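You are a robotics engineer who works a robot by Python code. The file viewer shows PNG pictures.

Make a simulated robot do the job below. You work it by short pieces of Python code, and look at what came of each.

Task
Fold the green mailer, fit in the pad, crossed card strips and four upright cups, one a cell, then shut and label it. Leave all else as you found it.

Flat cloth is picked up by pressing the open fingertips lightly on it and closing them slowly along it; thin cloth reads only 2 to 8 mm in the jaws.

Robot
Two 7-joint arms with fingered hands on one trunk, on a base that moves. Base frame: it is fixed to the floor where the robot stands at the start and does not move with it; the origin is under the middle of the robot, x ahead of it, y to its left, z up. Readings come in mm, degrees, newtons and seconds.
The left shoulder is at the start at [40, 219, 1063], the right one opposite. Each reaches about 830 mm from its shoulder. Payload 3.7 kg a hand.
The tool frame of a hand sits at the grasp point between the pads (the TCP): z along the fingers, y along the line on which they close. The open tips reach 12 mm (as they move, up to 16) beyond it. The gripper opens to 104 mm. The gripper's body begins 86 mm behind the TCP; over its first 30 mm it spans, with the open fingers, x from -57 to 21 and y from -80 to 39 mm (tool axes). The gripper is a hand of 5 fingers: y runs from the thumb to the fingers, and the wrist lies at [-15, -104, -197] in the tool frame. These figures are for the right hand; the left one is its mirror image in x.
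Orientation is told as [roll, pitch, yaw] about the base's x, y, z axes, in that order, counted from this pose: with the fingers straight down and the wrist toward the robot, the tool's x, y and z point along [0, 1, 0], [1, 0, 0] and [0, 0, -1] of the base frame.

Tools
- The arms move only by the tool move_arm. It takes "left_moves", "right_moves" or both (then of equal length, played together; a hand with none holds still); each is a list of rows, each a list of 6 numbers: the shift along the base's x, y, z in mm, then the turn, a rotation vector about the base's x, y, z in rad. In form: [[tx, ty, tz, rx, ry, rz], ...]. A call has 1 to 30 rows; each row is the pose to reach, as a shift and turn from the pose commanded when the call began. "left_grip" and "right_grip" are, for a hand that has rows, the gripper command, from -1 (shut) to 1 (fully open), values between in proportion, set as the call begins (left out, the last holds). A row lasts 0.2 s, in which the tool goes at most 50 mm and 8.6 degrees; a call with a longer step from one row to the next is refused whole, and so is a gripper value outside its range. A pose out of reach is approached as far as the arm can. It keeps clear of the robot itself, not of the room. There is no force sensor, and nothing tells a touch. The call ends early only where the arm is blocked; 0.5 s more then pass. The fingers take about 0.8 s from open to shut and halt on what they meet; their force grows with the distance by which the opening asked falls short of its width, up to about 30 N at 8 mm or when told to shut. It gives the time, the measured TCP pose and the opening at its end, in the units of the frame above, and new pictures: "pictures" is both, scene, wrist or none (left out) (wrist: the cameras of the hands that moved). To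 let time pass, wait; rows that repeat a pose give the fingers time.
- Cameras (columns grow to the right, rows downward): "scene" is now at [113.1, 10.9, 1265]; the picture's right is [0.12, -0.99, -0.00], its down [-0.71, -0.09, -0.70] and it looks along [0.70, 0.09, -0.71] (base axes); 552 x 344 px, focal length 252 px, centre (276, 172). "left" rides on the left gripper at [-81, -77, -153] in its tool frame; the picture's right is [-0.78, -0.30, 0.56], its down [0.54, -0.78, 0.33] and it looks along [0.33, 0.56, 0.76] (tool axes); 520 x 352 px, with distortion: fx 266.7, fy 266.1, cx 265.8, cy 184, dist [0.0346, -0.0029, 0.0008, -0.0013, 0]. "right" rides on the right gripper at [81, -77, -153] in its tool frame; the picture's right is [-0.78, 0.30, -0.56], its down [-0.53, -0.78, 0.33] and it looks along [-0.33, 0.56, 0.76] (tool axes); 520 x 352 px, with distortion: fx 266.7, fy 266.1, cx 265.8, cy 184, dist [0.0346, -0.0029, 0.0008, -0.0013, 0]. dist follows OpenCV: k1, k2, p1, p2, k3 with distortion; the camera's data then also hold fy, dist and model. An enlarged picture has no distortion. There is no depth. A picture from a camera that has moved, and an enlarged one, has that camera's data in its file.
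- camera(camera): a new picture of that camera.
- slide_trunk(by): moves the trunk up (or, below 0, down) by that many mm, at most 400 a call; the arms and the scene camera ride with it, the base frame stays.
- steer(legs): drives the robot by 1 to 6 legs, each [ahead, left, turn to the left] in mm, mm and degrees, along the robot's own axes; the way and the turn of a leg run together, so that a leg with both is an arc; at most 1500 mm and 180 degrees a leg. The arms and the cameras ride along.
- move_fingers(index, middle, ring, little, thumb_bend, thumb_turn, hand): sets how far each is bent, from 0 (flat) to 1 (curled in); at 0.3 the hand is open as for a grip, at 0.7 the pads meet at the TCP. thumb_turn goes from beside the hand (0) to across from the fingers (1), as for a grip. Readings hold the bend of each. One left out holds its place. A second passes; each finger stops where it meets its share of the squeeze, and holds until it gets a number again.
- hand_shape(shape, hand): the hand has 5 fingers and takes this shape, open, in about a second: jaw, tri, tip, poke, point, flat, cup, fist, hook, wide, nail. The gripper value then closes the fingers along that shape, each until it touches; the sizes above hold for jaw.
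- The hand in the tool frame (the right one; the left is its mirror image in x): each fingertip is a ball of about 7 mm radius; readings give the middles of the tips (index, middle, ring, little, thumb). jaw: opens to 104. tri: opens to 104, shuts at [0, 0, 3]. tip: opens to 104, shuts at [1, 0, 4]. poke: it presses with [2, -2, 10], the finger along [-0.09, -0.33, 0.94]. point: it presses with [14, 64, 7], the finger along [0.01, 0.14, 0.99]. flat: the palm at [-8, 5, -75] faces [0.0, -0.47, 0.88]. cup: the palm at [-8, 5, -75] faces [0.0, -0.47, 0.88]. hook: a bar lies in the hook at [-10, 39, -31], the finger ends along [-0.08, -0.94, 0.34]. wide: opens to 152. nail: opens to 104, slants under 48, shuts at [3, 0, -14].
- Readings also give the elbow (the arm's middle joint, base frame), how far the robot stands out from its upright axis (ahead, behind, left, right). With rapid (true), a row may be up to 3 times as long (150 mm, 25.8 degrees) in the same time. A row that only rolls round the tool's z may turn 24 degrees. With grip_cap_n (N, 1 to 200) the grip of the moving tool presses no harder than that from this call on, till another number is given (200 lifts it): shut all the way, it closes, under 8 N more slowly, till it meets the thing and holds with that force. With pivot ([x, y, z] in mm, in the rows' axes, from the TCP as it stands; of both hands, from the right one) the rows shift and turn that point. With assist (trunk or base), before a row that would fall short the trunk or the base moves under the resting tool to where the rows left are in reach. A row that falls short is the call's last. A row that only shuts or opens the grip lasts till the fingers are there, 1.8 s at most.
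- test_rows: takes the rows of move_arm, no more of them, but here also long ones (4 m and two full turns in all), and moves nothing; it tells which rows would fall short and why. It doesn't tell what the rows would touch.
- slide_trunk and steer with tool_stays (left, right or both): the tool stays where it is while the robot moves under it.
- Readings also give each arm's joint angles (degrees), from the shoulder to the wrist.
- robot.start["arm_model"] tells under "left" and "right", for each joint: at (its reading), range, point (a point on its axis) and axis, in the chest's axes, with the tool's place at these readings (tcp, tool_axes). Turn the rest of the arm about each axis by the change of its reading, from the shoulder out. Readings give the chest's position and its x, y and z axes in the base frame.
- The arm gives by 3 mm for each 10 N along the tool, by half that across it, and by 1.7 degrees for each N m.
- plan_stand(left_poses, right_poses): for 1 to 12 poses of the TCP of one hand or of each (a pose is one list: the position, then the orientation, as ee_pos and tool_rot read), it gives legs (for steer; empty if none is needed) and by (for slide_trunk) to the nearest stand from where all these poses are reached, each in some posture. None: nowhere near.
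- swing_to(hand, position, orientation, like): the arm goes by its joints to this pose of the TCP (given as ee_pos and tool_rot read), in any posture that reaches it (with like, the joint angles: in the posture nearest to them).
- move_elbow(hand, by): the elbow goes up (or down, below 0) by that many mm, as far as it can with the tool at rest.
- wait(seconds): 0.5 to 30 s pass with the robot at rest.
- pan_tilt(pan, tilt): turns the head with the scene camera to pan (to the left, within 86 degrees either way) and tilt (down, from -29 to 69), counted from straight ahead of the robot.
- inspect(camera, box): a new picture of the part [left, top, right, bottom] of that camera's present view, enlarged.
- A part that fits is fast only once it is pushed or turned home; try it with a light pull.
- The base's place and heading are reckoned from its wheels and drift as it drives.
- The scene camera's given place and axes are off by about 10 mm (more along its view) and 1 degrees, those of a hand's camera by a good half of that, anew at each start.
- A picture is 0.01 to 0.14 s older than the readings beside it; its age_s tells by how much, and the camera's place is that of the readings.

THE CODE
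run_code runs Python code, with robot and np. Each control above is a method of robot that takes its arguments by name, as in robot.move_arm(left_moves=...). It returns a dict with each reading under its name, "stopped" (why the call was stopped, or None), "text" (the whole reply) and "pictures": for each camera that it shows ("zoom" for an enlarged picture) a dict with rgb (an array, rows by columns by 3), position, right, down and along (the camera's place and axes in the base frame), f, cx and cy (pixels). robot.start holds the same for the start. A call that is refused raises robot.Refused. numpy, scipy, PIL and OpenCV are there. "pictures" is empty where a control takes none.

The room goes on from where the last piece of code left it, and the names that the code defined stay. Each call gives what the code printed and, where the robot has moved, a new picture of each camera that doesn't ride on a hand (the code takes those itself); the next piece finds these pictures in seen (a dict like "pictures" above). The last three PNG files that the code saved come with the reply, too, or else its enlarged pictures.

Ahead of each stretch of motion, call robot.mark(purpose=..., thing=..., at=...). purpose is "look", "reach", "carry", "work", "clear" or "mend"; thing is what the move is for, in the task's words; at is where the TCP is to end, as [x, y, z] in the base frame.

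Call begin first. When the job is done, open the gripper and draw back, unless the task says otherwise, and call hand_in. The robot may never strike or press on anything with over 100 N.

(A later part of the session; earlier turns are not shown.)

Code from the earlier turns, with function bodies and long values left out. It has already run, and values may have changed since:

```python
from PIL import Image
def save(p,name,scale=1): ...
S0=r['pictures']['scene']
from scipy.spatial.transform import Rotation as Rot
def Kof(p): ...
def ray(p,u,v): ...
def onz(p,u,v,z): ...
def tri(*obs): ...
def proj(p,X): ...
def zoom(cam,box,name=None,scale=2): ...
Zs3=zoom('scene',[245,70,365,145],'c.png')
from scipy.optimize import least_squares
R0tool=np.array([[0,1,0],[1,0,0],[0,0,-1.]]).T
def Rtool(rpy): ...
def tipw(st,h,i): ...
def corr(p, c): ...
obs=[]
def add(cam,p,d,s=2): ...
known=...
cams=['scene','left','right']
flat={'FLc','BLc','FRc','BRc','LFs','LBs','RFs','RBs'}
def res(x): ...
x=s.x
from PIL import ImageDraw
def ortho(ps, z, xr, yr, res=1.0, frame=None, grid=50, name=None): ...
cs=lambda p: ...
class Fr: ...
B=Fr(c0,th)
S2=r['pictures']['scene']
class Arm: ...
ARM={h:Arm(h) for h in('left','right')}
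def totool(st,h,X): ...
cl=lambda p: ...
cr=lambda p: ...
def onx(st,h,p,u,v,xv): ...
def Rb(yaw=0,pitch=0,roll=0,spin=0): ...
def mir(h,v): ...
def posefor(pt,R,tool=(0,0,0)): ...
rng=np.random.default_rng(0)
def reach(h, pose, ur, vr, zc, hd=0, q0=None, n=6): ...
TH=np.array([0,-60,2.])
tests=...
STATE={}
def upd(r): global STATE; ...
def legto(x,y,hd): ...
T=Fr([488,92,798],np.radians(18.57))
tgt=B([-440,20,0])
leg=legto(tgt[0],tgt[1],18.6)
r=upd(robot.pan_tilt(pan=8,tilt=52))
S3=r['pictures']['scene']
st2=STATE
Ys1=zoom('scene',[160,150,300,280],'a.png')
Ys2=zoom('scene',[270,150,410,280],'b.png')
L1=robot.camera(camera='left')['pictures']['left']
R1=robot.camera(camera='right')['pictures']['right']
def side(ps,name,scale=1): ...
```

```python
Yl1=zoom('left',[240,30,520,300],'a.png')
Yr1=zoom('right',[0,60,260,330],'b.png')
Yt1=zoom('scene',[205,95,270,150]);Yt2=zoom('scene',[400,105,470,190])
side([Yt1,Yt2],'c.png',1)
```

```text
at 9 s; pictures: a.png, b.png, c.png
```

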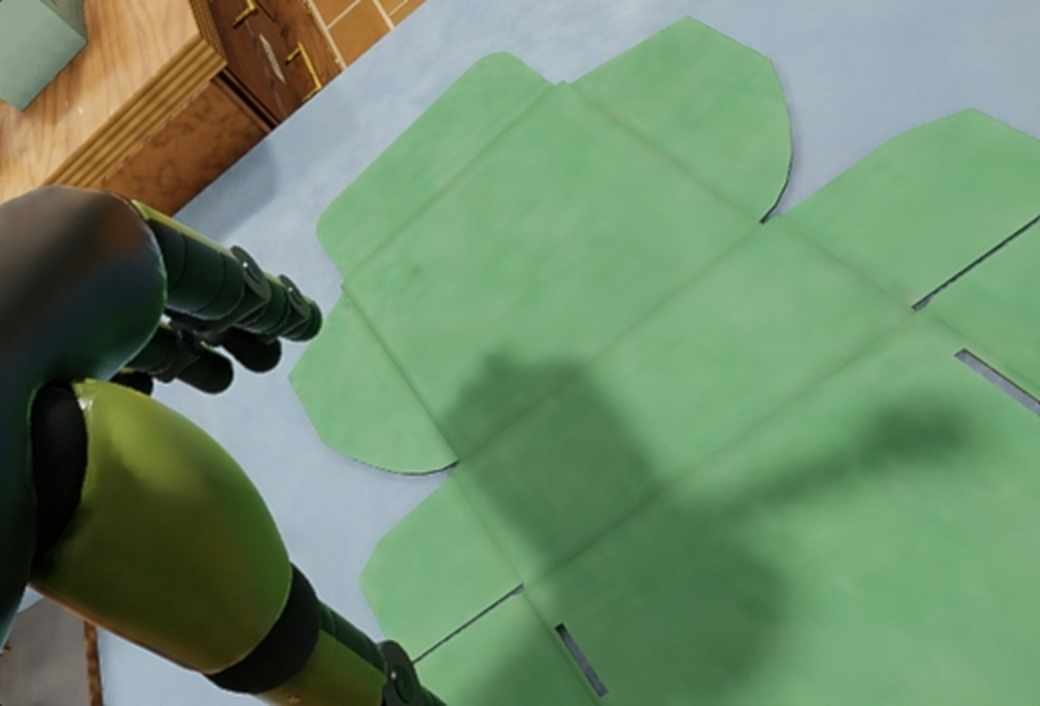

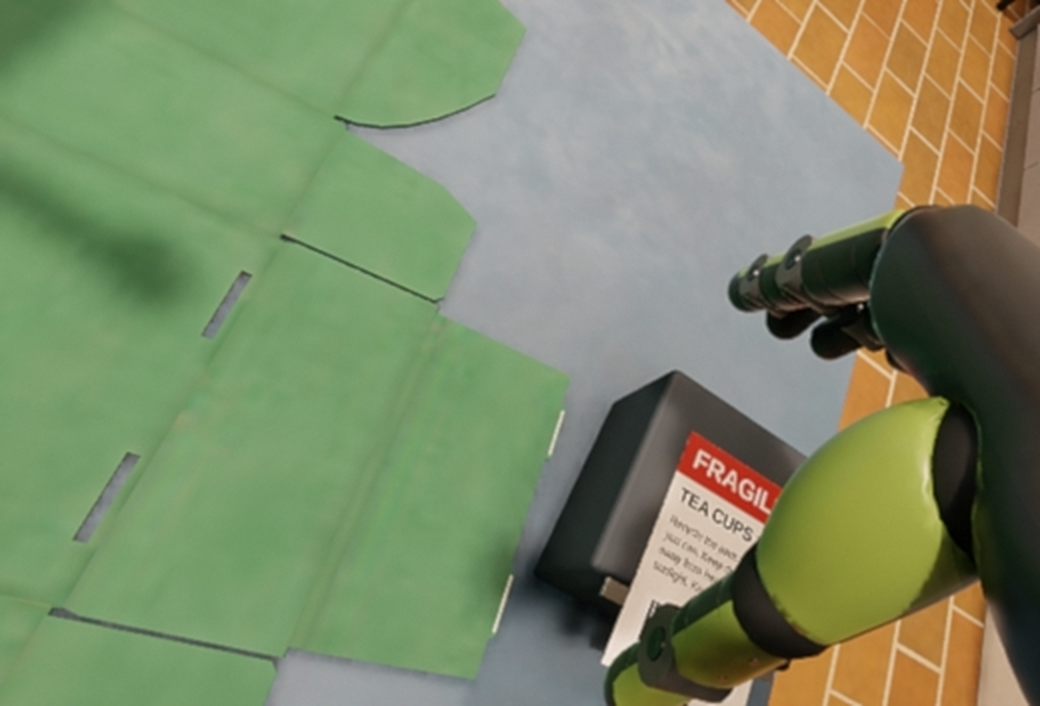

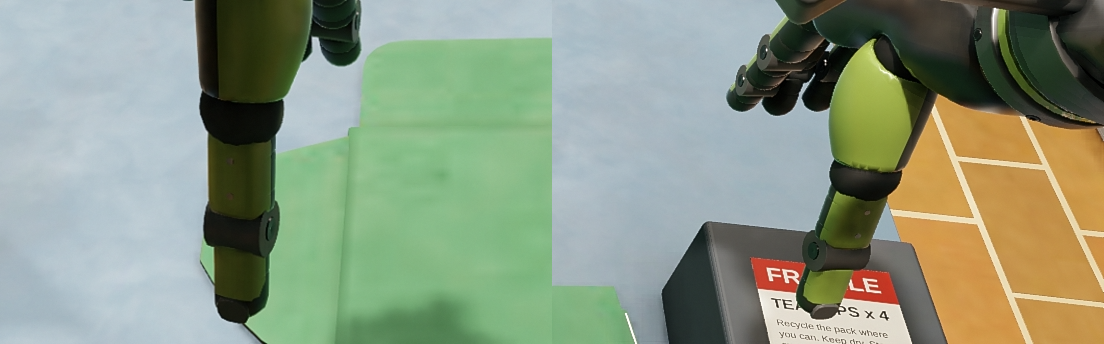

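```python
obs1=list(obs);obs=[]
add('scene',Ys1,dict(FLc=(587,471),BLc=(614,137),LFs=(603,381),LBs=(617,208),LIf=(211,463),LOf=(398,474),LBe=(469,51),FWl=(572,658),Nl=(814,654),Nr=(868,652),LIb=(289,157),WLc=(640,20),LFe1=(373,617)))
add('scene',Ys2,dict(BRc=(448,129),FRc=(499,462),RBs=(452,201),RFs=(477,373),FWr=(527,647),RIb=(776,137),RBe=(590,41),ROb=(607,126),ROf=(689,461),RIf=(874,439),WRc=(417,15)))
add('left',Yl1,dict(BLc=(522,586),LBs=(582,660),BRc=(913,308),RBe=(972,108),LBe=(359,578),WLc=(457,462),WRc=(762,222),WR1=(688,16),WR2=(772,60),WL1=(289,377),LidL=(341,286)))
add('right',Yr1,dict(BRc=(282,236),FRc=(51,611),RBs=(227,305),RFs=(107,497),RIb=(570,378),RBe=(476,221),ROb=(441,302),ROf=(278,660),RIf=(475,678),WRc=(335,118),WR1=(526,30),WR2=(496,96)))
add('scene',Yt1,dict(LidL=(348,128)),1)
obs2=list(obs);obs=[]
add('scene',Zs3,dict(WRc=(779,366),WR1=(768,164),WR2=(844,238),LidL=(133,249),WLc=(277,479)))
obs1+=obs
known+= [('scene',Yt1,tipw(st2,'left',4),242,293),('scene',Yt1,tipw(st2,'left',0),341,47),('scene',Yt2,tipw(st2,'right',0),743-552,95),('scene',Yt2,tipw(st2,'right',4),819-552,293),
 ('left',Yl1,tipw(st2,'left',0),301/2,320/2),('right',Yr1,tipw(st2,'right',0),751/2,290/2)]
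names=sorted({o[2] for o in obs1+obs2})
piv=np.array([688,-68,0.])
def res(x):
    C={c:x[6*i:6*i+6] for i,c in enumerate(cams)}; z0=x[18]; P={n:x[25+3*i:28+3*i] for i,n in enumerate(names)}
    D=Rot.from_rotvec(np.radians(x[22:25])).as_matrix();d=x[19:22]
    r=[];cache={}
    def cc(c,p):
        if id(p) not in cache: cache[id(p)]=corr(p,C[c])
        return cache[id(p)]
    pv=piv+[0,0,z0]
    for c,p,k,u,v in obs1: r+=list((proj(cc(c,p),D@(P[k]-pv)+pv+d)[0]-[u,v])/1.0)
    for c,p,k,u,v in obs2: r+=list((proj(cc(c,p),P[k])[0]-[u,v])/1.0)
    for c,p,X,u,v in known: r+=list((proj(cc(c,p),X)[0]-[u,v])/(p['f']/250*1.0))
    for c in cams:
        s=1 if c=='scene' else .6
        r+=list(C[c][:3]/(np.array([6,6,9])*s))+list(C[c][3:]/(.7*s))
    r+=[d[2]/0.7,x[22]/.08,x[23]/.08]
    for n in names: r.append((P[n][2]-z0)/(0.3 if n in flat else 5))
    return np.array(r)
x0=np.zeros(25+3*len(names));x0[18]=800;x0[:18]=x[:18]
for i,n in enumerate(names):
    o=[o for o in obs2+obs1 if o[2]==n][0];x0[25+3*i:28+3*i]=onz(o[1],o[3],o[4],800)
s=least_squares(res,x0,loss='soft_l1');x2=s.x
cov=np.linalg.inv(s.jac.T@s.jac)
print(s.cost,x2[:18].reshape(3,6),x2[18:25],np.sqrt(np.diag(cov))[:25])
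CAL={c:x2[6*i:6*i+6] for i,c in enumerate(cams)}
PT={n:x2[25+3*i:28+3*i] for i,n in enumerate(names)}
c0=(PT['FLc']+PT['FRc']+PT['BLc']+PT['BRc'])/4
ua=(PT['BLc']+PT['BRc']-PT['FLc']-PT['FRc']);va=(PT['BLc']+PT['FLc']-PT['BRc']-PT['FRc'])
th=(np.arctan2(ua[1],ua[0])+np.arctan2(-va[0],va[1]))/2
B=Fr(c0,th);print(c0,np.degrees(th))
for n in names: print(n,B.inv(PT[n]).round(1),end='; ')
for c,p,X,u,v in known: print(c,(proj(corr(p,CAL[c]),X)[0]-[u,v])/p['f']*np.linalg.norm(X-p['position']))
```

```text
27.68905654095864 [[ 0.86 -8.89  7.15 -0.64  0.1   0.98]
 [ 0.63 10.33  9.02 -0.25 -0.18 -0.33]
 [-1.13 -2.97 -6.71 -0.39 -0.35  0.22]] [798.55   5.26  -5.02   0.77  -0.03   0.01  -0.11] [1.83 1.79 1.45 0.18 0.18 0.14 1.07 1.07 1.27 0.25 0.22 0.15 0.9  1.05 1.14 0.22 0.21 0.14 2.34 1.52 1.   0.81 0.08 0.08 0.09]
[682.8  -62.99 798.53] 26.811720187965832
BLc [ 89.1 106.3  -0. ]; BRc [  89.  -106.3   -0. ]; FLc [-89.  106.1   0.1]; FRc [ -89.  -106.1    0. ]; FWl [-165.5  105.9    0.6]; FWr [-165.2 -105.3    0.3]; LBe [148.4 186.9  -1.6]; LBs [ 45.6 101.5   0.1]; LFe1 [-147.2  187.5   -0.9]; LFe2 [-160.   163.     0.1]; LFs [-46.7 101.9   0.1]; LIb [ 80.1 269.6   0. ]; LIf [-81.4 269.1  -0.5]; LOf [-88.4 187.2  -0.8]; LidL [334.3  98.3   0.4]; Nl [-165.2   10.7   -0.2]; Nr [-165.8  -10.4    0.8]; RBe [ 145.9 -187.6    0.8]; RBs [  45.7 -102.2    0. ]; RFs [ -46.5 -102.    -0. ]; RIb [  80.1 -269.9   -0.1]; RIf [ -80.6 -270.    -2.2]; ROb [  91.9 -187.3   -1.9]; ROf [ -89.6 -186.2   -0. ]; WL1 [302.9 164.9   0. ]; WLc [168.4  98.1  -1.4]; WR1 [ 301.8 -166.4    1. ]; WR2 [ 239.4 -167.1   -0.5]; WRc [167.1 -98.6  -0.5]; scene [-0.04 -2.52]
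scene [0.66 0.13]
scene [-1.76  2.81]
left [0.36 0.55]
left [ 1.13 -0.52]
right [0.33 0.16]
right [-0.09 -0.01]
scene [-0.35 -0.91]
scene [-0.79 -1.73]
scene [ 0.96 -1.28]
scene [ 0.73 -0.47]
left [-1.99  0.91]
right [-0.57 -0.41]
at 9 s; pictures: none, as the robot has not moved
```

```python
from scipy.interpolate import PchipInterpolator
def meas(h): return np.array(STATE[h+'_ee_pos'],float),Rtool(STATE[h+'_tool_rot'])
CMD={h:meas(h) for h in('left','right')}
def resync(hs=('left','right')):
    for h in hs: CMD[h]=meas(h)
def W(pose,F=None):
    F=F or B; return F(pose[0]),F.R@pose[1]
def inB(pose,F=None):
    F=F or B; return F.inv(pose[0]),F.R.T@pose[1]
def ang(Ra,Rb_): return np.degrees(np.linalg.norm(Rot.from_matrix(Ra@Rb_.T).as_rotvec()))
def path(start,wps,v=40,w=7.5):
    # wps: (pos,R) or (pos,R,speed mm/row) in world; smooth through them
    ps=[start[0]]+[np.array(q[0],float) for q in wps];Rs=[start[1]]+[q[1] for q in wps]
    qs=[Rot.from_matrix(R).as_quat() for R in Rs]
    for i in range(1,len(qs)):
        if qs[i]@qs[i-1]<0: qs[i]=-qs[i]
    t=[0]
    for i,q in enumerate(wps):
        vv=q[2] if len(q)>2 else v
        t.append(t[-1]+max(np.linalg.norm(ps[i+1]-ps[i])/vv,ang(Rs[i+1],Rs[i])/w,0.3))
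    t=np.array(t);fp=PchipInterpolator(t,ps);fq=PchipInterpolator(t,qs)
    n=max(1,int(np.ceil(t[-1]-1e-6)))
    while True:
        tt=np.linspace(0,t[-1],n+1);P=fp(tt);Q=Rot.from_quat(fq(tt)).as_matrix()
        if np.linalg.norm(np.diff(P,axis=0),axis=1).max()<49 and max(ang(Q[i+1],Q[i]) for i in range(n))<8.45: break
        n+=1
    return [(P[i],Q[i]) for i in range(1,n+1)]
def rowsof(c,pl): return [[float(a) for a in np.r_[p-c[0],Rot.from_matrix(R@c[1].T).as_rotvec()]] for p,R in pl]
def test(left=None,right=None):
    kw={}
    n=max(len(left or []),len(right or []))
    for h,pl in(('left',left),('right',right)):
        if pl:
            pl=pl+[pl[-1]]*(n-len(pl))
            if n>30: pl=[pl[int(i)] for i in np.linspace(0,n-1,30).round()]
            kw[h+'_moves']=rowsof(CMD[h],pl)
    return robot.test_rows(**kw)['text']
def play(left=None,right=None,lg=None,rg=None,pictures='none',quiet=False,**kw0):
    n=max(len(left or []),len(right or []));pls={}
    for h,pl in(('left',left),('right',right)):
        if pl: pls[h]=pl+[pl[-1]]*(n-len(pl))
    k=int(np.ceil(n/30));edges=np.linspace(0,n,k+1).round().astype(int)
    for j in range(k):
        kw=dict(kw0)
        for h in pls: kw[h+'_moves']=rowsof(CMD[h],pls[h][edges[j]:edges[j+1]])
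        if j==0:
            if lg is not None: kw['left_grip']=lg
            if rg is not None: kw['right_grip']=rg
        if pictures!='none' and j==k-1: kw['pictures']=pictures
        r=upd(robot.move_arm(**kw))
        if r['stopped']:
            print('STOPPED',r['stopped']);resync(pls.keys());show();raise RuntimeError('stopped')
        for h in pls: CMD[h]=pls[h][edges[j+1]-1]
    if not quiet: show(pls.keys())
    return r
def show(hs=('left','right')):
    for h in hs:
        m=meas(h);print(h,'tcpB',B.inv(m[0]).round(1),'err',(B.R.T@(m[0]-CMD[h][0])).round(1),'ang',round(ang(m[1],CMD[h][1]),1),'open',STATE[h+'_opening'],'bend',STATE[h+'_bend'],'q',np.round(STATE[h+'_joint angles']).astype(int))
def PB(h,wps,v=40,w=7.5,start=None,F=None):
    return path(start or CMD[h],[W(q,F)+tuple(q[2:]) for q in wps],v,w)
def go(left=None,right=None,v=40,w=7.5,F=None,**kw):
    return play(PB('left',left,v,w,F=F) if left else None,PB('right',right,v,w,F=F) if right else None,**kw)
def mark(purpose,thing,pB,F=None): robot.mark(purpose=purpose,thing=thing,at=[float(a) for a in (F or B)(pB)])
show()
print(B.inv([*STATE['robot x, y, heading'][:2],0]))
hold=[((-5,-90,90),Rb(55,0)),((5,-35,25),Rb(70,0)),((5,-35,8.5),Rb(70,0),8)]
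print(test(right=PB('right',hold)))
for yaw in(-30,-45,-60):
  for pit in (20,35):
    lw=[((-90,110,120),Rb(yaw*.7,pit*.7)),posefor((-185,80,-12),Rb(yaw,pit),(0,-28,-8))]
    print(yaw,pit,test(left=PB('left',lw)))
```

```text
left tcpB [ 68.   85.4 216.3] err [0. 0. 0.] ang 0.0 open 103.7 bend [0.3, 0.3, 0.3, 0.3, 0.3, 0.97] q [  66   34  -48  117   46 -108   58]
right tcpB [ -18.4 -249.9  213.2] err [0. 0. 0.] ang 0.0 open 103.8 bend [0.3, 0.3, 0.3, 0.3, 0.3, 0.97] q [ 77  57 -62 127  61 -92  63]
[-433.53   23.9  -798.53]
every row is in reach
right fingertips at the last pose, as now bent (base frame): [[690.0, -36.0, 804.0], [707.0, -33.0, 803.0], [723.0, -31.0, 807.0], [739.0, -31.0, 826.0], [710.0, -151.0, 805.0]]
-30 20 left hand would fall short: row 3, 4, 5, 6, 7, 8, 9 (row 3: joint 4 at its end (1 is at the shoulder); short by 20.0 mm and 2.0 degrees; another posture of the arm reaches the last pose; with assist the robot looks for a place from which the rows are in reach)
left fingertips at the last pose, as now bent (base frame): [[565.0, -85.0, 807.0], [567.0, -69.0, 806.0], [568.0, -52.0, 810.0], [559.0, -36.0, 827.0], [455.0, -73.0, 768.0]]
-30 35 left hand would fall short: row 3, 4, 5, 6, 7, 8, 9 (row 3: joint 4 at its end (1 is at the shoulder); short by 33.0 mm and 5.0 degrees; another posture of the arm reaches the last pose; with assist the robot looks for a place from which the rows are in reach)
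left fingertips at the last pose, as now bent (base frame): [[557.0, -85.0, 828.0], [560.0, -68.0, 828.0], [559.0, -51.0, 831.0], [547.0, -35.0, 845.0], [462.0, -74.0, 761.0]]
-45 20 left hand would fall short: row 3, 4, 5, 6, 7, 8, 9 (row 3: joint 4 at its end (1 is at the shoulder); short by 19.0 mm and 3.0 degrees; another posture of the arm reaches the last pose; with assist the robot looks for a place from which the rows are in reach)
left fingertips at the last pose, as now bent (base frame): [[560.0, -107.0, 807.0], [566.0, -91.0, 806.0], [571.0, -75.0, 810.0], [567.0, -58.0, 827.0], [457.0, -67.0, 768.0]]
-45 35 left hand would fall short: row 3, 4, 5, 6, 7, 8, 9 (row 3: joint 4 at its end (1 is at the shoulder); short by 33.0 mm and 6.0 degrees; another posture of the arm reaches the last pose; with assist the robot looks for a place from which the rows are in reach)
left fingertips at the last pose, as now bent (base frame): [[552.0, -104.0, 828.0], [559.0, -89.0, 828.0], [563.0, -72.0, 831.0], [555.0, -54.0, 845.0], [462.0, -69.0, 761.0]]
-60 20 left hand would fall short: row 4, 5, 6, 7, 8, 9, 10 (row 4: joint 4 at its end (1 is at the shoulder); short by 36.0 mm and 6.0 degrees; another posture of the arm reaches the last pose; with assist the robot looks for a place from which the rows are in reach)
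left fingertips at the last pose, as now bent (base frame): [[549.0, -126.0, 807.0], [559.0, -112.0, 806.0], [568.0, -98.0, 810.0], [568.0, -80.0, 827.0], [460.0, -61.0, 768.0]]
-60 35 left hand would fall short: row 3, 4, 5, 6, 7, 8, 9, 10 (row 3: joint 4 at its end (1 is at the shoulder); short by 10.0 mm and 2.0 degrees; another posture of the arm reaches the last pose; with assist the robot looks for a place from which the rows are in reach)
left fingertips at the last pose, as now bent (base frame): [[542.0, -122.0, 828.0], [552.0, -108.0, 828.0], [561.0, -93.0, 831.0], [558.0, -73.0, 845.0], [465.0, -64.0, 761.0]]
at 9 s; pictures: scene
```

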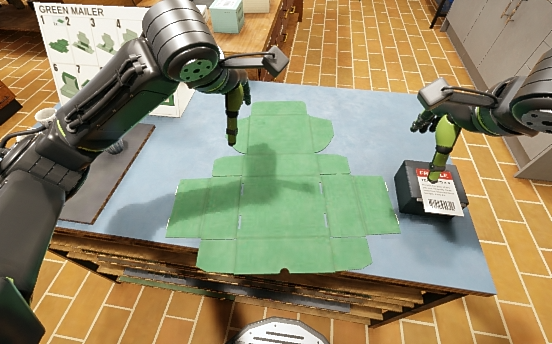

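```python
def t1(**k): 
    s=test(**k); print(' | '.join(l for l in s.split('\n') if 'fingertips' not in l)[:420])
for yaw in(-40,-55,-65):
  for pit in (25,40):
    lw=[((20,90,100),Rb(yaw*.5,pit*.7)),((-100,80,50),Rb(yaw,pit)),posefor((-190,85,25),Rb(yaw,pit),(0,-28,-8)),posefor((-190,85,-14),Rb(yaw,pit),(0,-28,-8))]
    print(yaw,pit,end=' ');t1(left=PB('left',lw))
```

```text
-40 25 left hand would fall short: row 7, 8, 9, 10 (row 7: joint 4 at its end (1 is at the shoulder); short by 38.0 mm and 3.0 degrees; another posture of the arm reaches the last pose; with assist the robot looks for a place from which the rows are in reach)
-40 40 every row is in reach
-55 25 left hand would fall short: row 10, 11 (row 10: joint 4 at its end (1 is at the shoulder); short by 34.0 mm and 0.0 degrees; another posture of the arm reaches the last pose; with assist the robot looks for a place from which the rows are in reach)
-55 40 every row is in reach
-65 25 left hand would fall short: row 12 (row 12: joint 4 at its end (1 is at the shoulder); short by 6.0 mm and 0.0 degrees; another posture of the arm reaches the last pose; with assist the robot looks for a place from which the rows are in reach)
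-65 40 every row is in reach
at 9 s; pictures: scene
```

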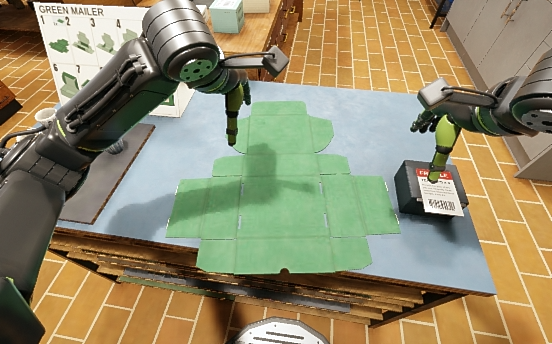

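```python
mark('reach','green mailer: base and front wall',(-185,75,0))
upd(robot.hand_shape(shape='nail',hand='left'));print(STATE['left_fingertips'],STATE['left_opening'])
Rf=Rb(-45,40)
lw=[((20,90,100),Rb(-22,28)),((-100,80,55),Rf),posefor((-192,88,25),Rf,(0,-28,-8)),posefor((-195,88,-5),Rf,(0,-28,-8),)]
t1(left=PB('left',lw),right=PB('right',hold))
r=go(left=lw,right=hold,lg=-0.15,pictures='both')
print(STATE['left_fingertips'],STATE['right_fingertips'],STATE['chest position'])
side([r['pictures']['left'],r['pictures']['right']],'a.png',1.3)
```

```text
[[0.1, 57.5, 3.3], [9.0, -3.3, -42.4], [25.1, -7.7, -49.2], [36.9, -8.7, -54.9], [-0.4, -59.7, 2.0]] 103.6
every row is in reach
left tcpB [-176.    71.5    6.1] err [ 0.2  2.3 -0.8] ang 0.1 open 44.3 bend [0.62, 0.93, 0.95, 0.96, 0.4, 1.0] q [-12  62 -65 136 -78 -37  98]
right tcpB [  5.7 -35.1  13.7] err [ 0.7 -0.1  5.2] ang 1.5 open 102.6 bend [0.3, 0.31, 0.3, 0.3, 0.29, 0.97] q [ 60  29 -77  97  74 -54 -17]
[[-1.2, 29.3, -13.2], [9.0, -4.7, -46.9], [24.5, -7.3, -55.1], [35.8, -8.0, -62.3], [-0.8, -30.7, -15.0]] [[6.2, 58.1, 3.0], [-11.5, 57.8, 3.3], [-27.9, 59.8, 0.3], [-43.1, 57.1, -19.1], [-0.8, -59.9, 1.3]] [287.2, -240.7, 1149.9]
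at 13 s; pictures: scene, a.png
```

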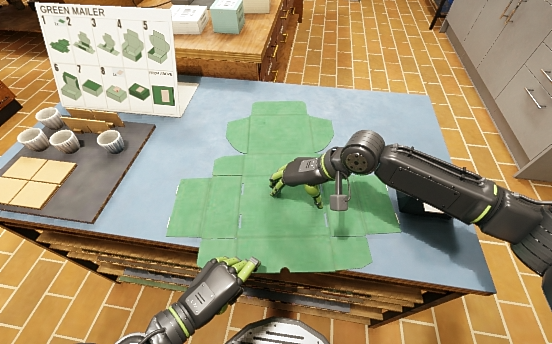

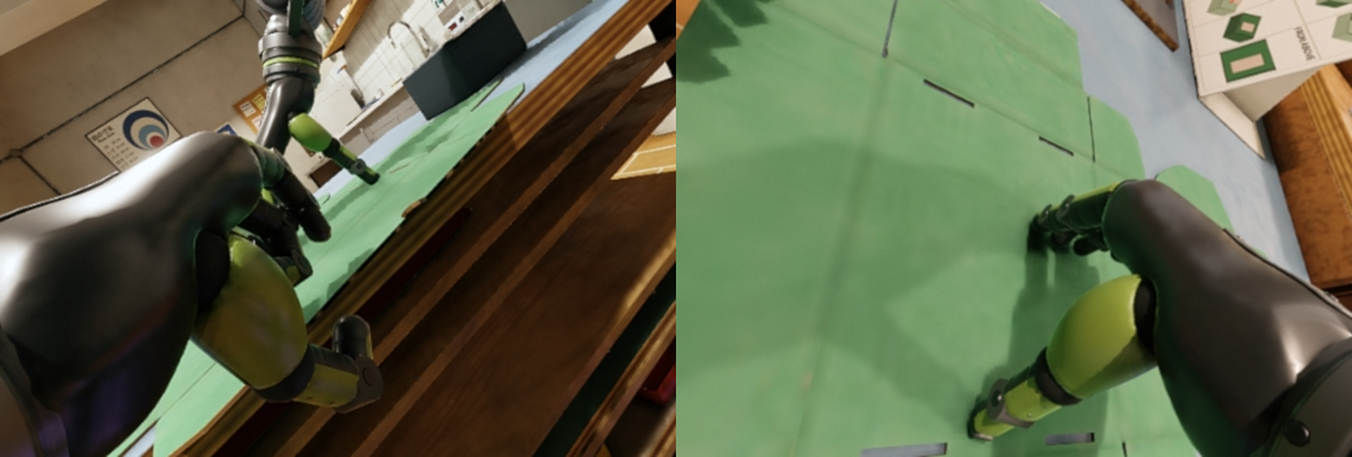

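```python
for i in range(5): print(tipw(STATE,'right',i).round(1),B.inv(tipw(STATE,'left',i)).round(1))
S4=robot.camera(camera='scene')['pictures']['scene']
Tr1=zoom('scene',[0,95,160,225],'a.png')
Tr2=zoom('scene',[45,100,135,160],'b.png')
Sh=zoom('scene',[105,65,190,120],'c.png')
```

```text
[690.7 -34.8 810.6] [-167.    60.8   35. ]
[708.3 -33.  810.4] [-193.5  101.7   38.9]
[724.3 -29.1 813.7] [-187.7  117.9   43.5]
[739.6 -30.5 833.1] [-183.4  129.5   48.5]
[ 711.6 -151.1  809.4] [-200.    94.3   -2.2]
at 13 s; pictures: a.png, b.png, c.png
```

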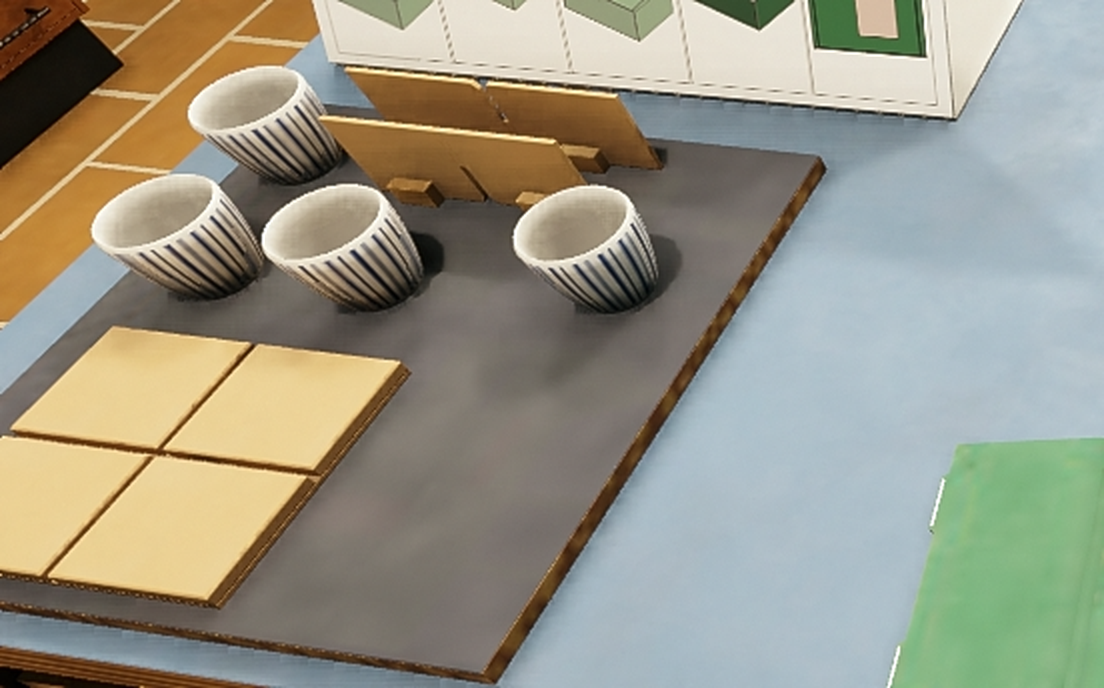

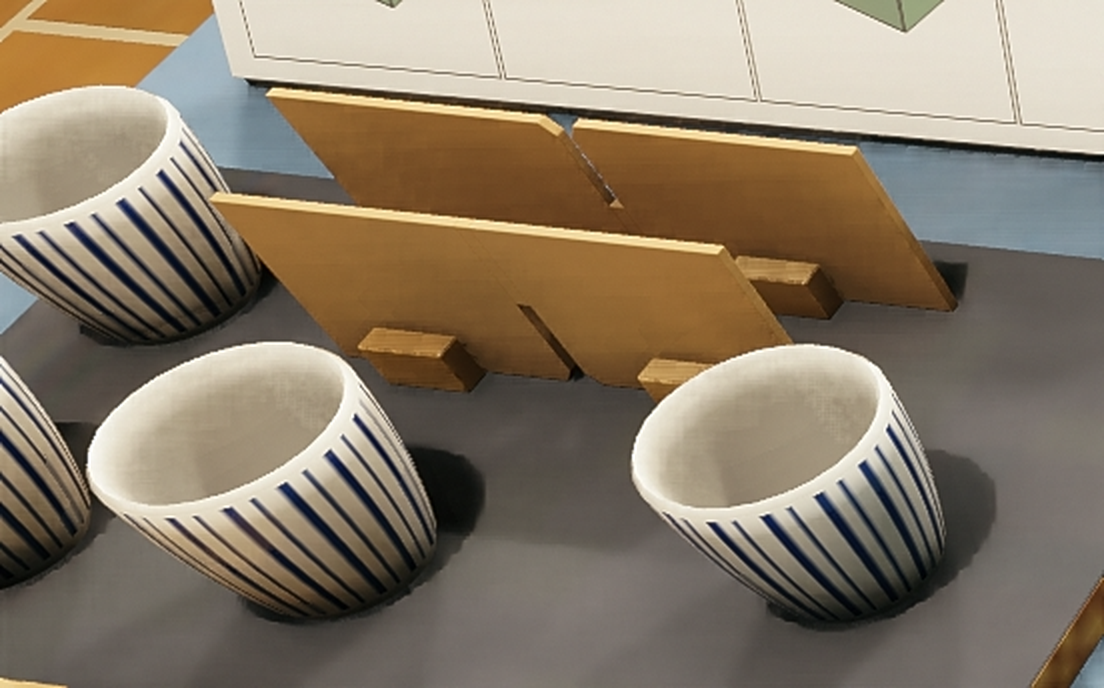

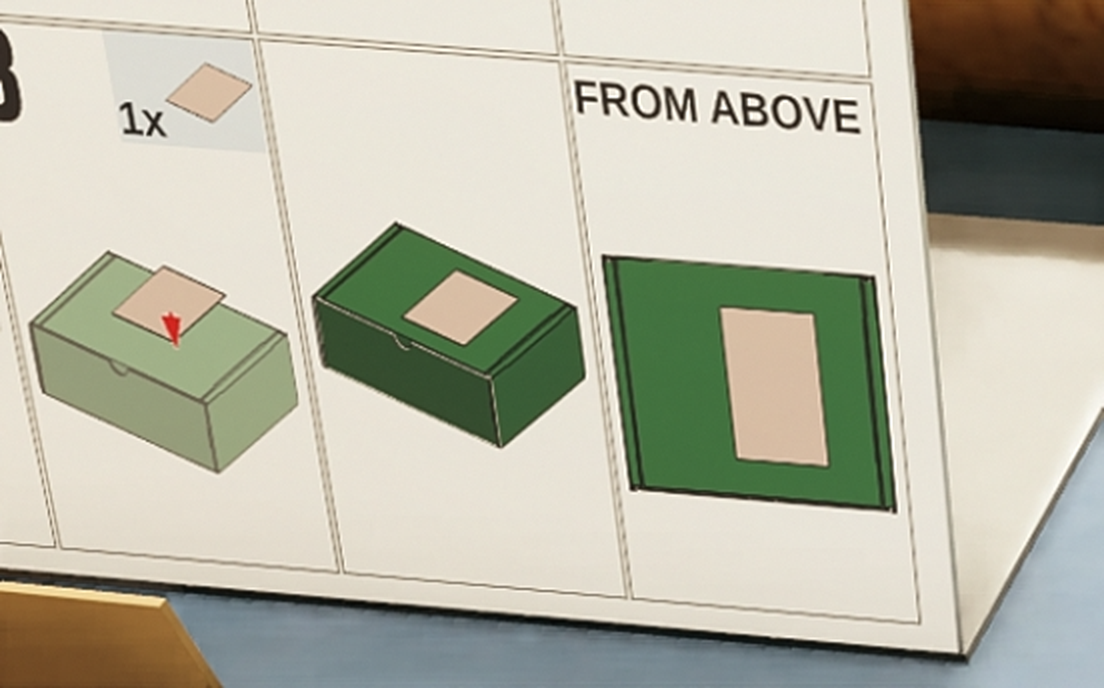

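```python
def res2(x): return np.r_[res(x),(x[18]-802.5)/0.3]
s=least_squares(res2,x2,loss='soft_l1',f_scale=2);x2=s.x
print(s.cost,x2[:18].reshape(3,6),x2[18:25])
CAL={c:x2[6*i:6*i+6] for i,c in enumerate(cams)}
PT={n:x2[25+3*i:28+3*i] for i,n in enumerate(names)}
c0=(PT['FLc']+PT['FRc']+PT['BLc']+PT['BRc'])/4
ua=(PT['BLc']+PT['BRc']-PT['FLc']-PT['FRc']);va=(PT['BLc']+PT['FLc']-PT['BRc']-PT['FRc'])
th=(np.arctan2(ua[1],ua[0])+np.arctan2(-va[0],va[1]))/2
B=Fr(c0,th);print(c0,np.degrees(th))
for n in names: print(n,B.inv(PT[n]).round(1),end='; ')
print()
def tip(h,i): return np.array(STATE[h+'_fingertips'][i],float)
TN=tip('left',4)
def arcF(ph,r=64,o=10):
    a=np.radians(ph);return (-86-r*np.cos(a)-o*np.sin(a),60,r*np.sin(a)-o*np.cos(a))
lw=[posefor((-185,82,-17),Rf,TN)+(20,),posefor((-154,60,-16),Rf,TN)+(20,)]+[posefor(arcF(a),Rf,TN)+(14,) for a in (10,30,50,70,90,105,120)]
rp=inB(CMD['right']);rw=[(np.r_[rp[0][:2],8],rp[1])]
t1(left=PB('left',lw),right=PB('right',rw))
mark('work','fold the front wall of the mailer',lw[-1][0])
r=go(left=lw,right=rw,pictures='wrist')
side([r['pictures']['left'],r['pictures']['right']],'a.png',1.3)
```

```text
33.481921965873696 [[ 1.61 -8.83  8.37 -0.56  0.06  0.98]
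 [ 0.66  9.95  7.45 -0.28 -0.2  -0.34]
 [-0.93 -2.94 -7.95 -0.31 -0.41  0.25]] [802.42   3.15  -3.86   0.37  -0.03   0.01  -0.12]
[682.04 -63.66 802.38] 26.83312733963997
BLc [ 88.4 105.4  -0. ]; BRc [  88.4 -105.5   -0. ]; FLc [-88.4 105.3   0.1]; FRc [ -88.3 -105.3   -0. ]; FWl [-164.3  105.1    0.4]; FWr [-164.  -104.4    0.3]; LBe [147.2 185.5  -1.5]; LBs [ 45.3 100.7   0.1]; LFe1 [-146.1  186.    -1.1]; LFe2 [-158.7  161.6   -0.2]; LFs [-46.4 101.1   0.1]; LIb [ 79.6 267.5   0. ]; LIf [-80.8 267.   -0.7]; LOf [-87.7 185.7  -1. ]; LidL [331.7  97.5   0.7]; Nl [-164.    10.5   -0.4]; Nr [-164.5  -10.4    0.6]; RBe [ 144.9 -186.2    0.9]; RBs [  45.3 -101.4    0.1]; RFs [ -46.2 -101.2   -0. ]; RIb [  79.5 -267.8   -0.1]; RIf [ -79.9 -268.    -2.7]; ROb [  91.2 -185.8   -1.9]; ROf [ -88.9 -184.8   -0.2]; WL1 [300.8 163.7   0. ]; WLc [167.2  97.2  -1.2]; WR1 [ 299.3 -165.     1.4]; WR2 [ 237.5 -165.8   -0.2]; WRc [165.8 -97.8  -0.3]; 
every row is in reach
left tcpB [-39.3  38.1  69.3] err [-0.6  1.   0.6] ang 0.3 open 44.0 bend [0.62, 0.93, 0.95, 0.96, 0.41, 1.0] q [ 20  58 -63 135 -27 -34  74]
right tcpB [  7.5 -32.7  10.4] err [1.6 2.1 2.4] ang 1.1 open 103.2 bend [0.3, 0.3, 0.3, 0.3, 0.29, 0.97] q [ 60  29 -77  97  74 -54 -17]
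at 16 s; pictures: scene, a.png
```

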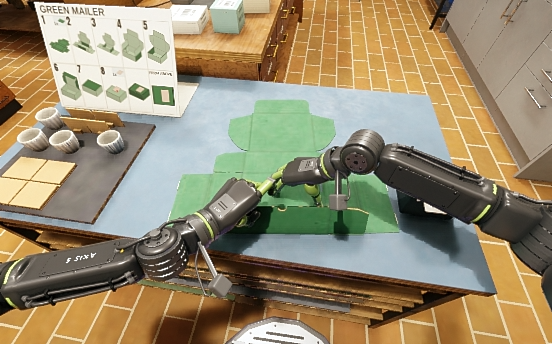

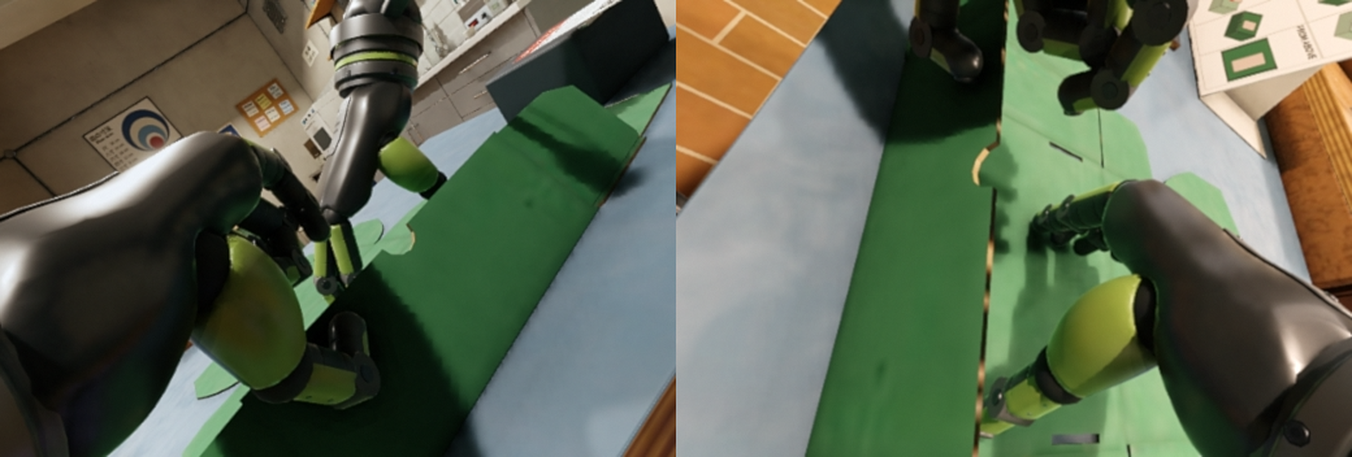

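```python
def hinge(p,a,deg):
    R=Rot.from_rotvec(np.array(a,float)*np.radians(deg)).as_matrix();p=np.array(p,float);M=np.eye(4);M[:3,:3]=R;M[:3,3]=p-R@p;return M
ANG=dict(f=120,b=0,l=0,t=0,wL=0,wR=0,efL=0,efR=0,ebL=0,ebR=0,sL=0,sR=0,r1L=0,r1R=0,r2L=0,r2R=0)
def panels(A):
    out={};I=np.eye(4);hz=-1.2
    def put(n,M,pts): P=np.array([[a,b,0,1] for a,b in pts],float);out[n]=(P@M.T)[:,:3]
    put('base',I,[(-86,-106.5),(-86,106.5),(86,106.5),(86,-106.5)])
    Mf=hinge((-86.3,0,hz),(0,1,0),A['f']);put('front',Mf,[(-86.3,-105),(-86.3,105),(-164.3,105),(-164.3,10.5),(-154,0),(-164.3,-10.5),(-164.3,-105)])
    Mb=hinge((86.3,0,hz),(0,-1,0),A['b']);put('back',Mb,[(86.3,-105),(86.3,105),(165,105),(165,-105)])
    Ml=Mb@hinge((165,0,hz),(0,-1,0),A['l']);put('lid',Ml,[(165,-97.5),(165,97.5),(333,97.5),(333,-97.5)])
    Mt=Ml@hinge((333,0,hz),(0,-1,0),A['t']);put('tuck',Mt,[(333,-92),(333,92),(390,92),(401,86),(405,75),(405,-75),(401,-86),(390,-92)])
    for S,s in(('L',1),('R',-1)):
        m=lambda pts:[(a,b*s) for a,b in pts]
        put('wing'+S,Ml@hinge((0,96.5*s,hz),(s,0,0),A['w'+S]),m([(167,96.5),(169,110),(178,124),(192,137),(212,151),(237.5,165),(300,165),(325,96.5)]))
        put('ef'+S,Mf@hinge((0,103.7*s,hz),(s,0,0),A['ef'+S]),m([(-89.3,103.7),(-89.3,183),(-92,186),(-146,186),(-158.7,161.6),(-162,103.7)]))
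        put('eb'+S,Mb@hinge((0,103.7*s,hz),(s,0,0),A['eb'+S]),m([(89.3,103.7),(89.3,183),(92,186),(146,186),(158.7,161.6),(162,103.7)]))
        Ms=hinge((0,106.5*s,hz),(s,0,0),A['s'+S]);put('side'+S,Ms,m([(-87.5,106.5),(-87.5,185.5),(87.5,185.5),(87.5,106.5)]))
        M1=Ms@hinge((0,185.5*s,hz),(s,0,0),A['r1'+S]);put('roll'+S,M1,m([(-83,185.5),(-83,191.5),(83,191.5),(83,185.5)]))
        M2=M1@hinge((0,191.5*s,hz),(s,0,0),A['r2'+S]);put('in'+S,M2,m([(-83,191.5),(-80,267.7),(-62,267.7),(-61,271),(-31,271),(-30,267.7),(30,267.7),(31,271),(61,271),(62,267.7),(80,267.7),(83,191.5)]))
        for k in(1,-1): put('slot'+S+str(k),I,m([(28.5*k,98.7),(28.5*k,103.5),(63*k,103.5),(63*k,98.7)]))
    return out
def camof(p):
    return corr(p,CAL[p['cam']])
def pic(cam,box=None):
    p=zoom(cam,box) if box is not None else robot.camera(camera=cam)['pictures'][cam]
    p=dict(p);p['cam']=cam;return camof(p)
def over(p,A=None,scale=2,lines=(),pts=(),F=None,only=None):
    F=F or B
    im=Image.fromarray(np.asarray(p['rgb']).astype(np.uint8));im=im.resize((int(im.width*scale),int(im.height*scale)),Image.LANCZOS);d=ImageDraw.Draw(im,'RGBA')
    def poly(P,col,closed=True):
        P=np.array(P);P=np.vstack([P,P[:1]]) if closed else P
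        for a,b in zip(P[:-1],P[1:]):
            uv=proj(p,np.linspace(a,b,6))*scale
            if (np.abs(uv)<5000).all(): d.line([tuple(q) for q in uv],fill=col,width=1)
    if A is not None:
        for n,P in panels(A).items():
            if only is None or any(n.startswith(o) for o in only): poly(F(P),(255,0,255,200))
    for P in lines: poly(P,(0,255,255,230),False)
    for X in pts:
        u,v=proj(p,X)[0]*scale;d.ellipse([u-3,v-3,u+3,v+3],outline=(255,0,0))
    return im
p0=pic('scene',[160,140,410,280]);over(p0,ANG).save('a.png')
lw=[posefor((-98,75,62),Rf,TN),posefor((-122,140,50),Rf,TN)]
t1(left=PB('left',lw,25))
mark('reach','front left ear of the mailer',lw[-1][0])
r=go(left=lw,v=25)
p1=pic('scene',[160,140,410,280]);over(p1,dict(ANG,f=90)).save('b.png')
p2=pic('right');over(p2,dict(ANG,f=90)).save('c.png')
```

```text
every row is in reach
left tcpB [-98.3 118.2  58. ] err [-0.3  1.  -0.2] ang 0.2 open 43.2 bend [0.62, 0.93, 0.95, 0.96, 0.41, 1.0] q [ -6  76 -52 140 -65 -30 108]
at 19 s; pictures: scene, a.png, b.png, c.png
```

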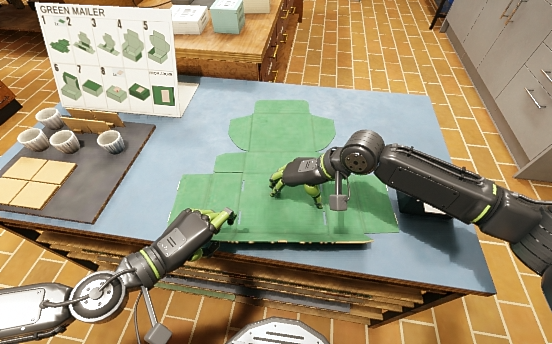

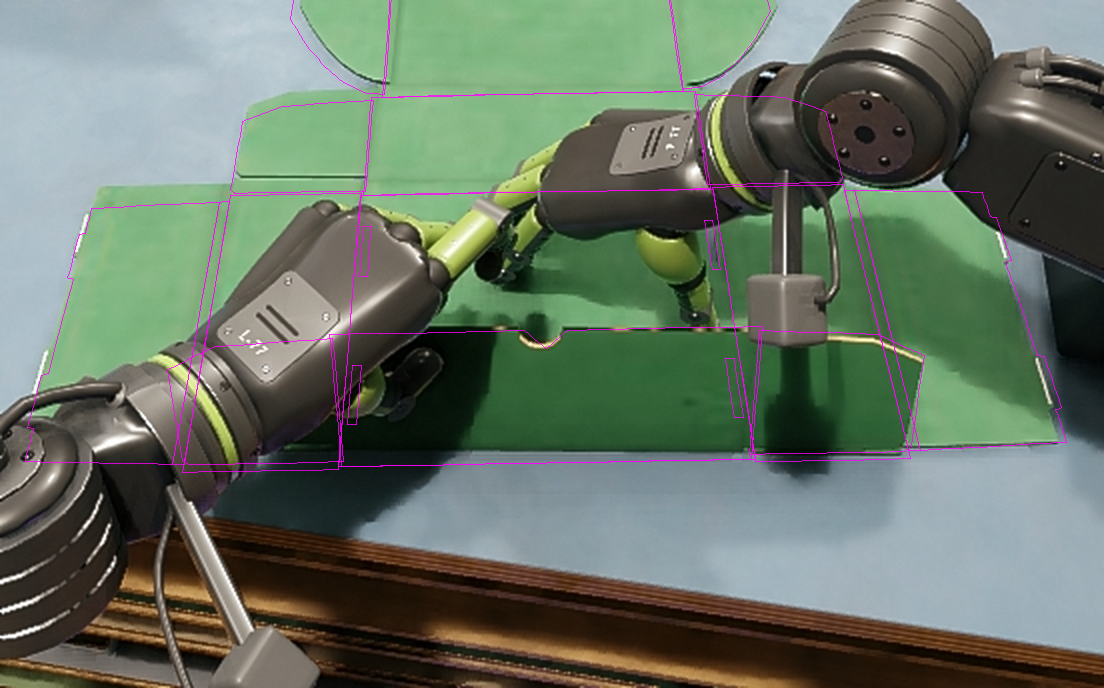

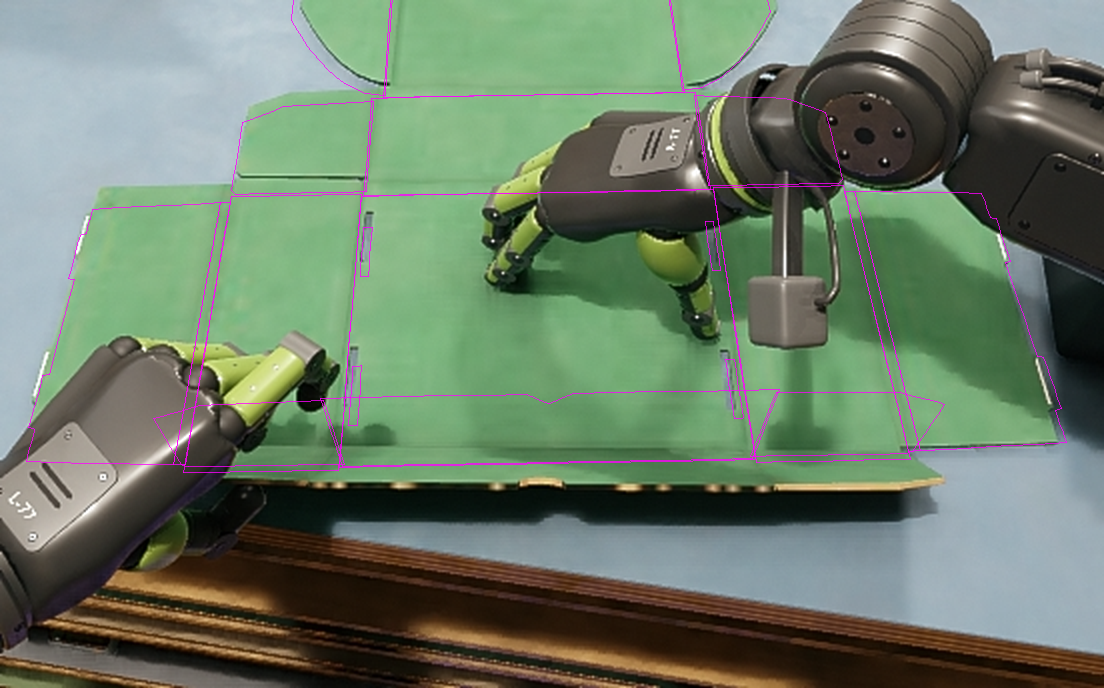

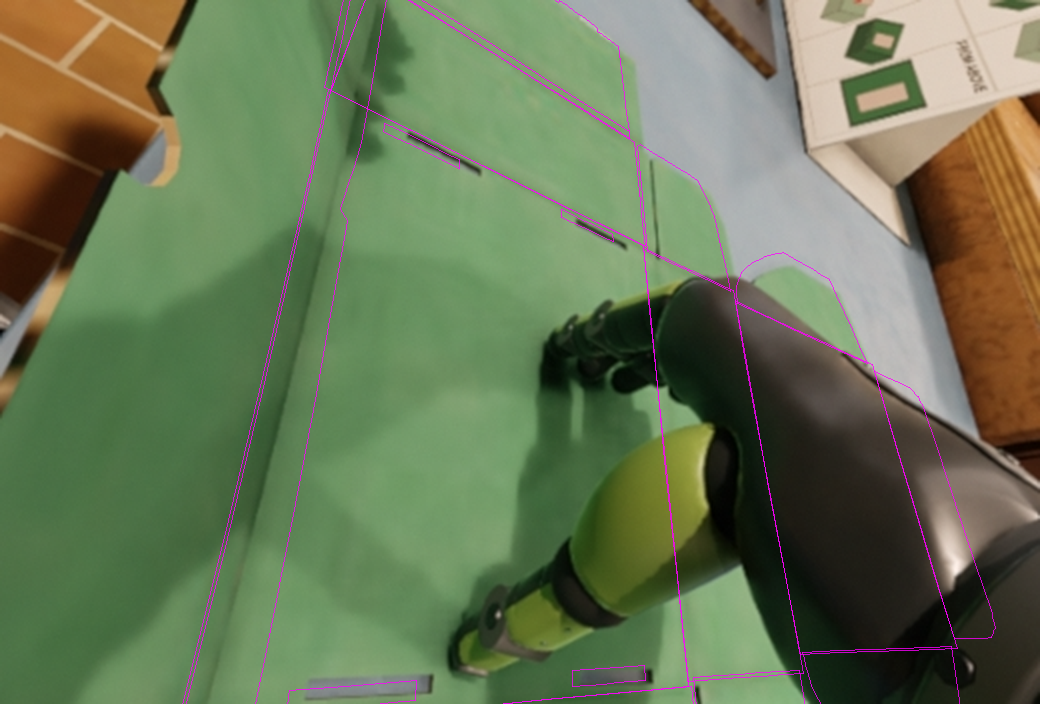

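```python
lw=[posefor((-140,185,40),Rb(-55,40),TN),posefor((-135,235,40),Rb(-70,40),TN)]
t1(left=PB('left',lw,25))
mark('clear','front wall of the mailer',lw[-1][0])
r=go(left=lw,v=25)
p1=pic('scene',[160,140,410,280]);over(p1,None).save('a.png')
p2=pic('right');over(p2,None).save('b.png')
p3=pic('left');over(p3,None).save('c.png')
```

```text
every row is in reach
left tcpB [-122.1  202.7   47.8] err [ 0.8 -1.4 -0.4] ang 0.3 open 43.2 bend [0.62, 0.93, 0.95, 0.96, 0.41, 1.0] q [ -56  116  -17  122 -120  -56  172]
at 20 s; pictures: scene, a.png, b.png, c.png
```

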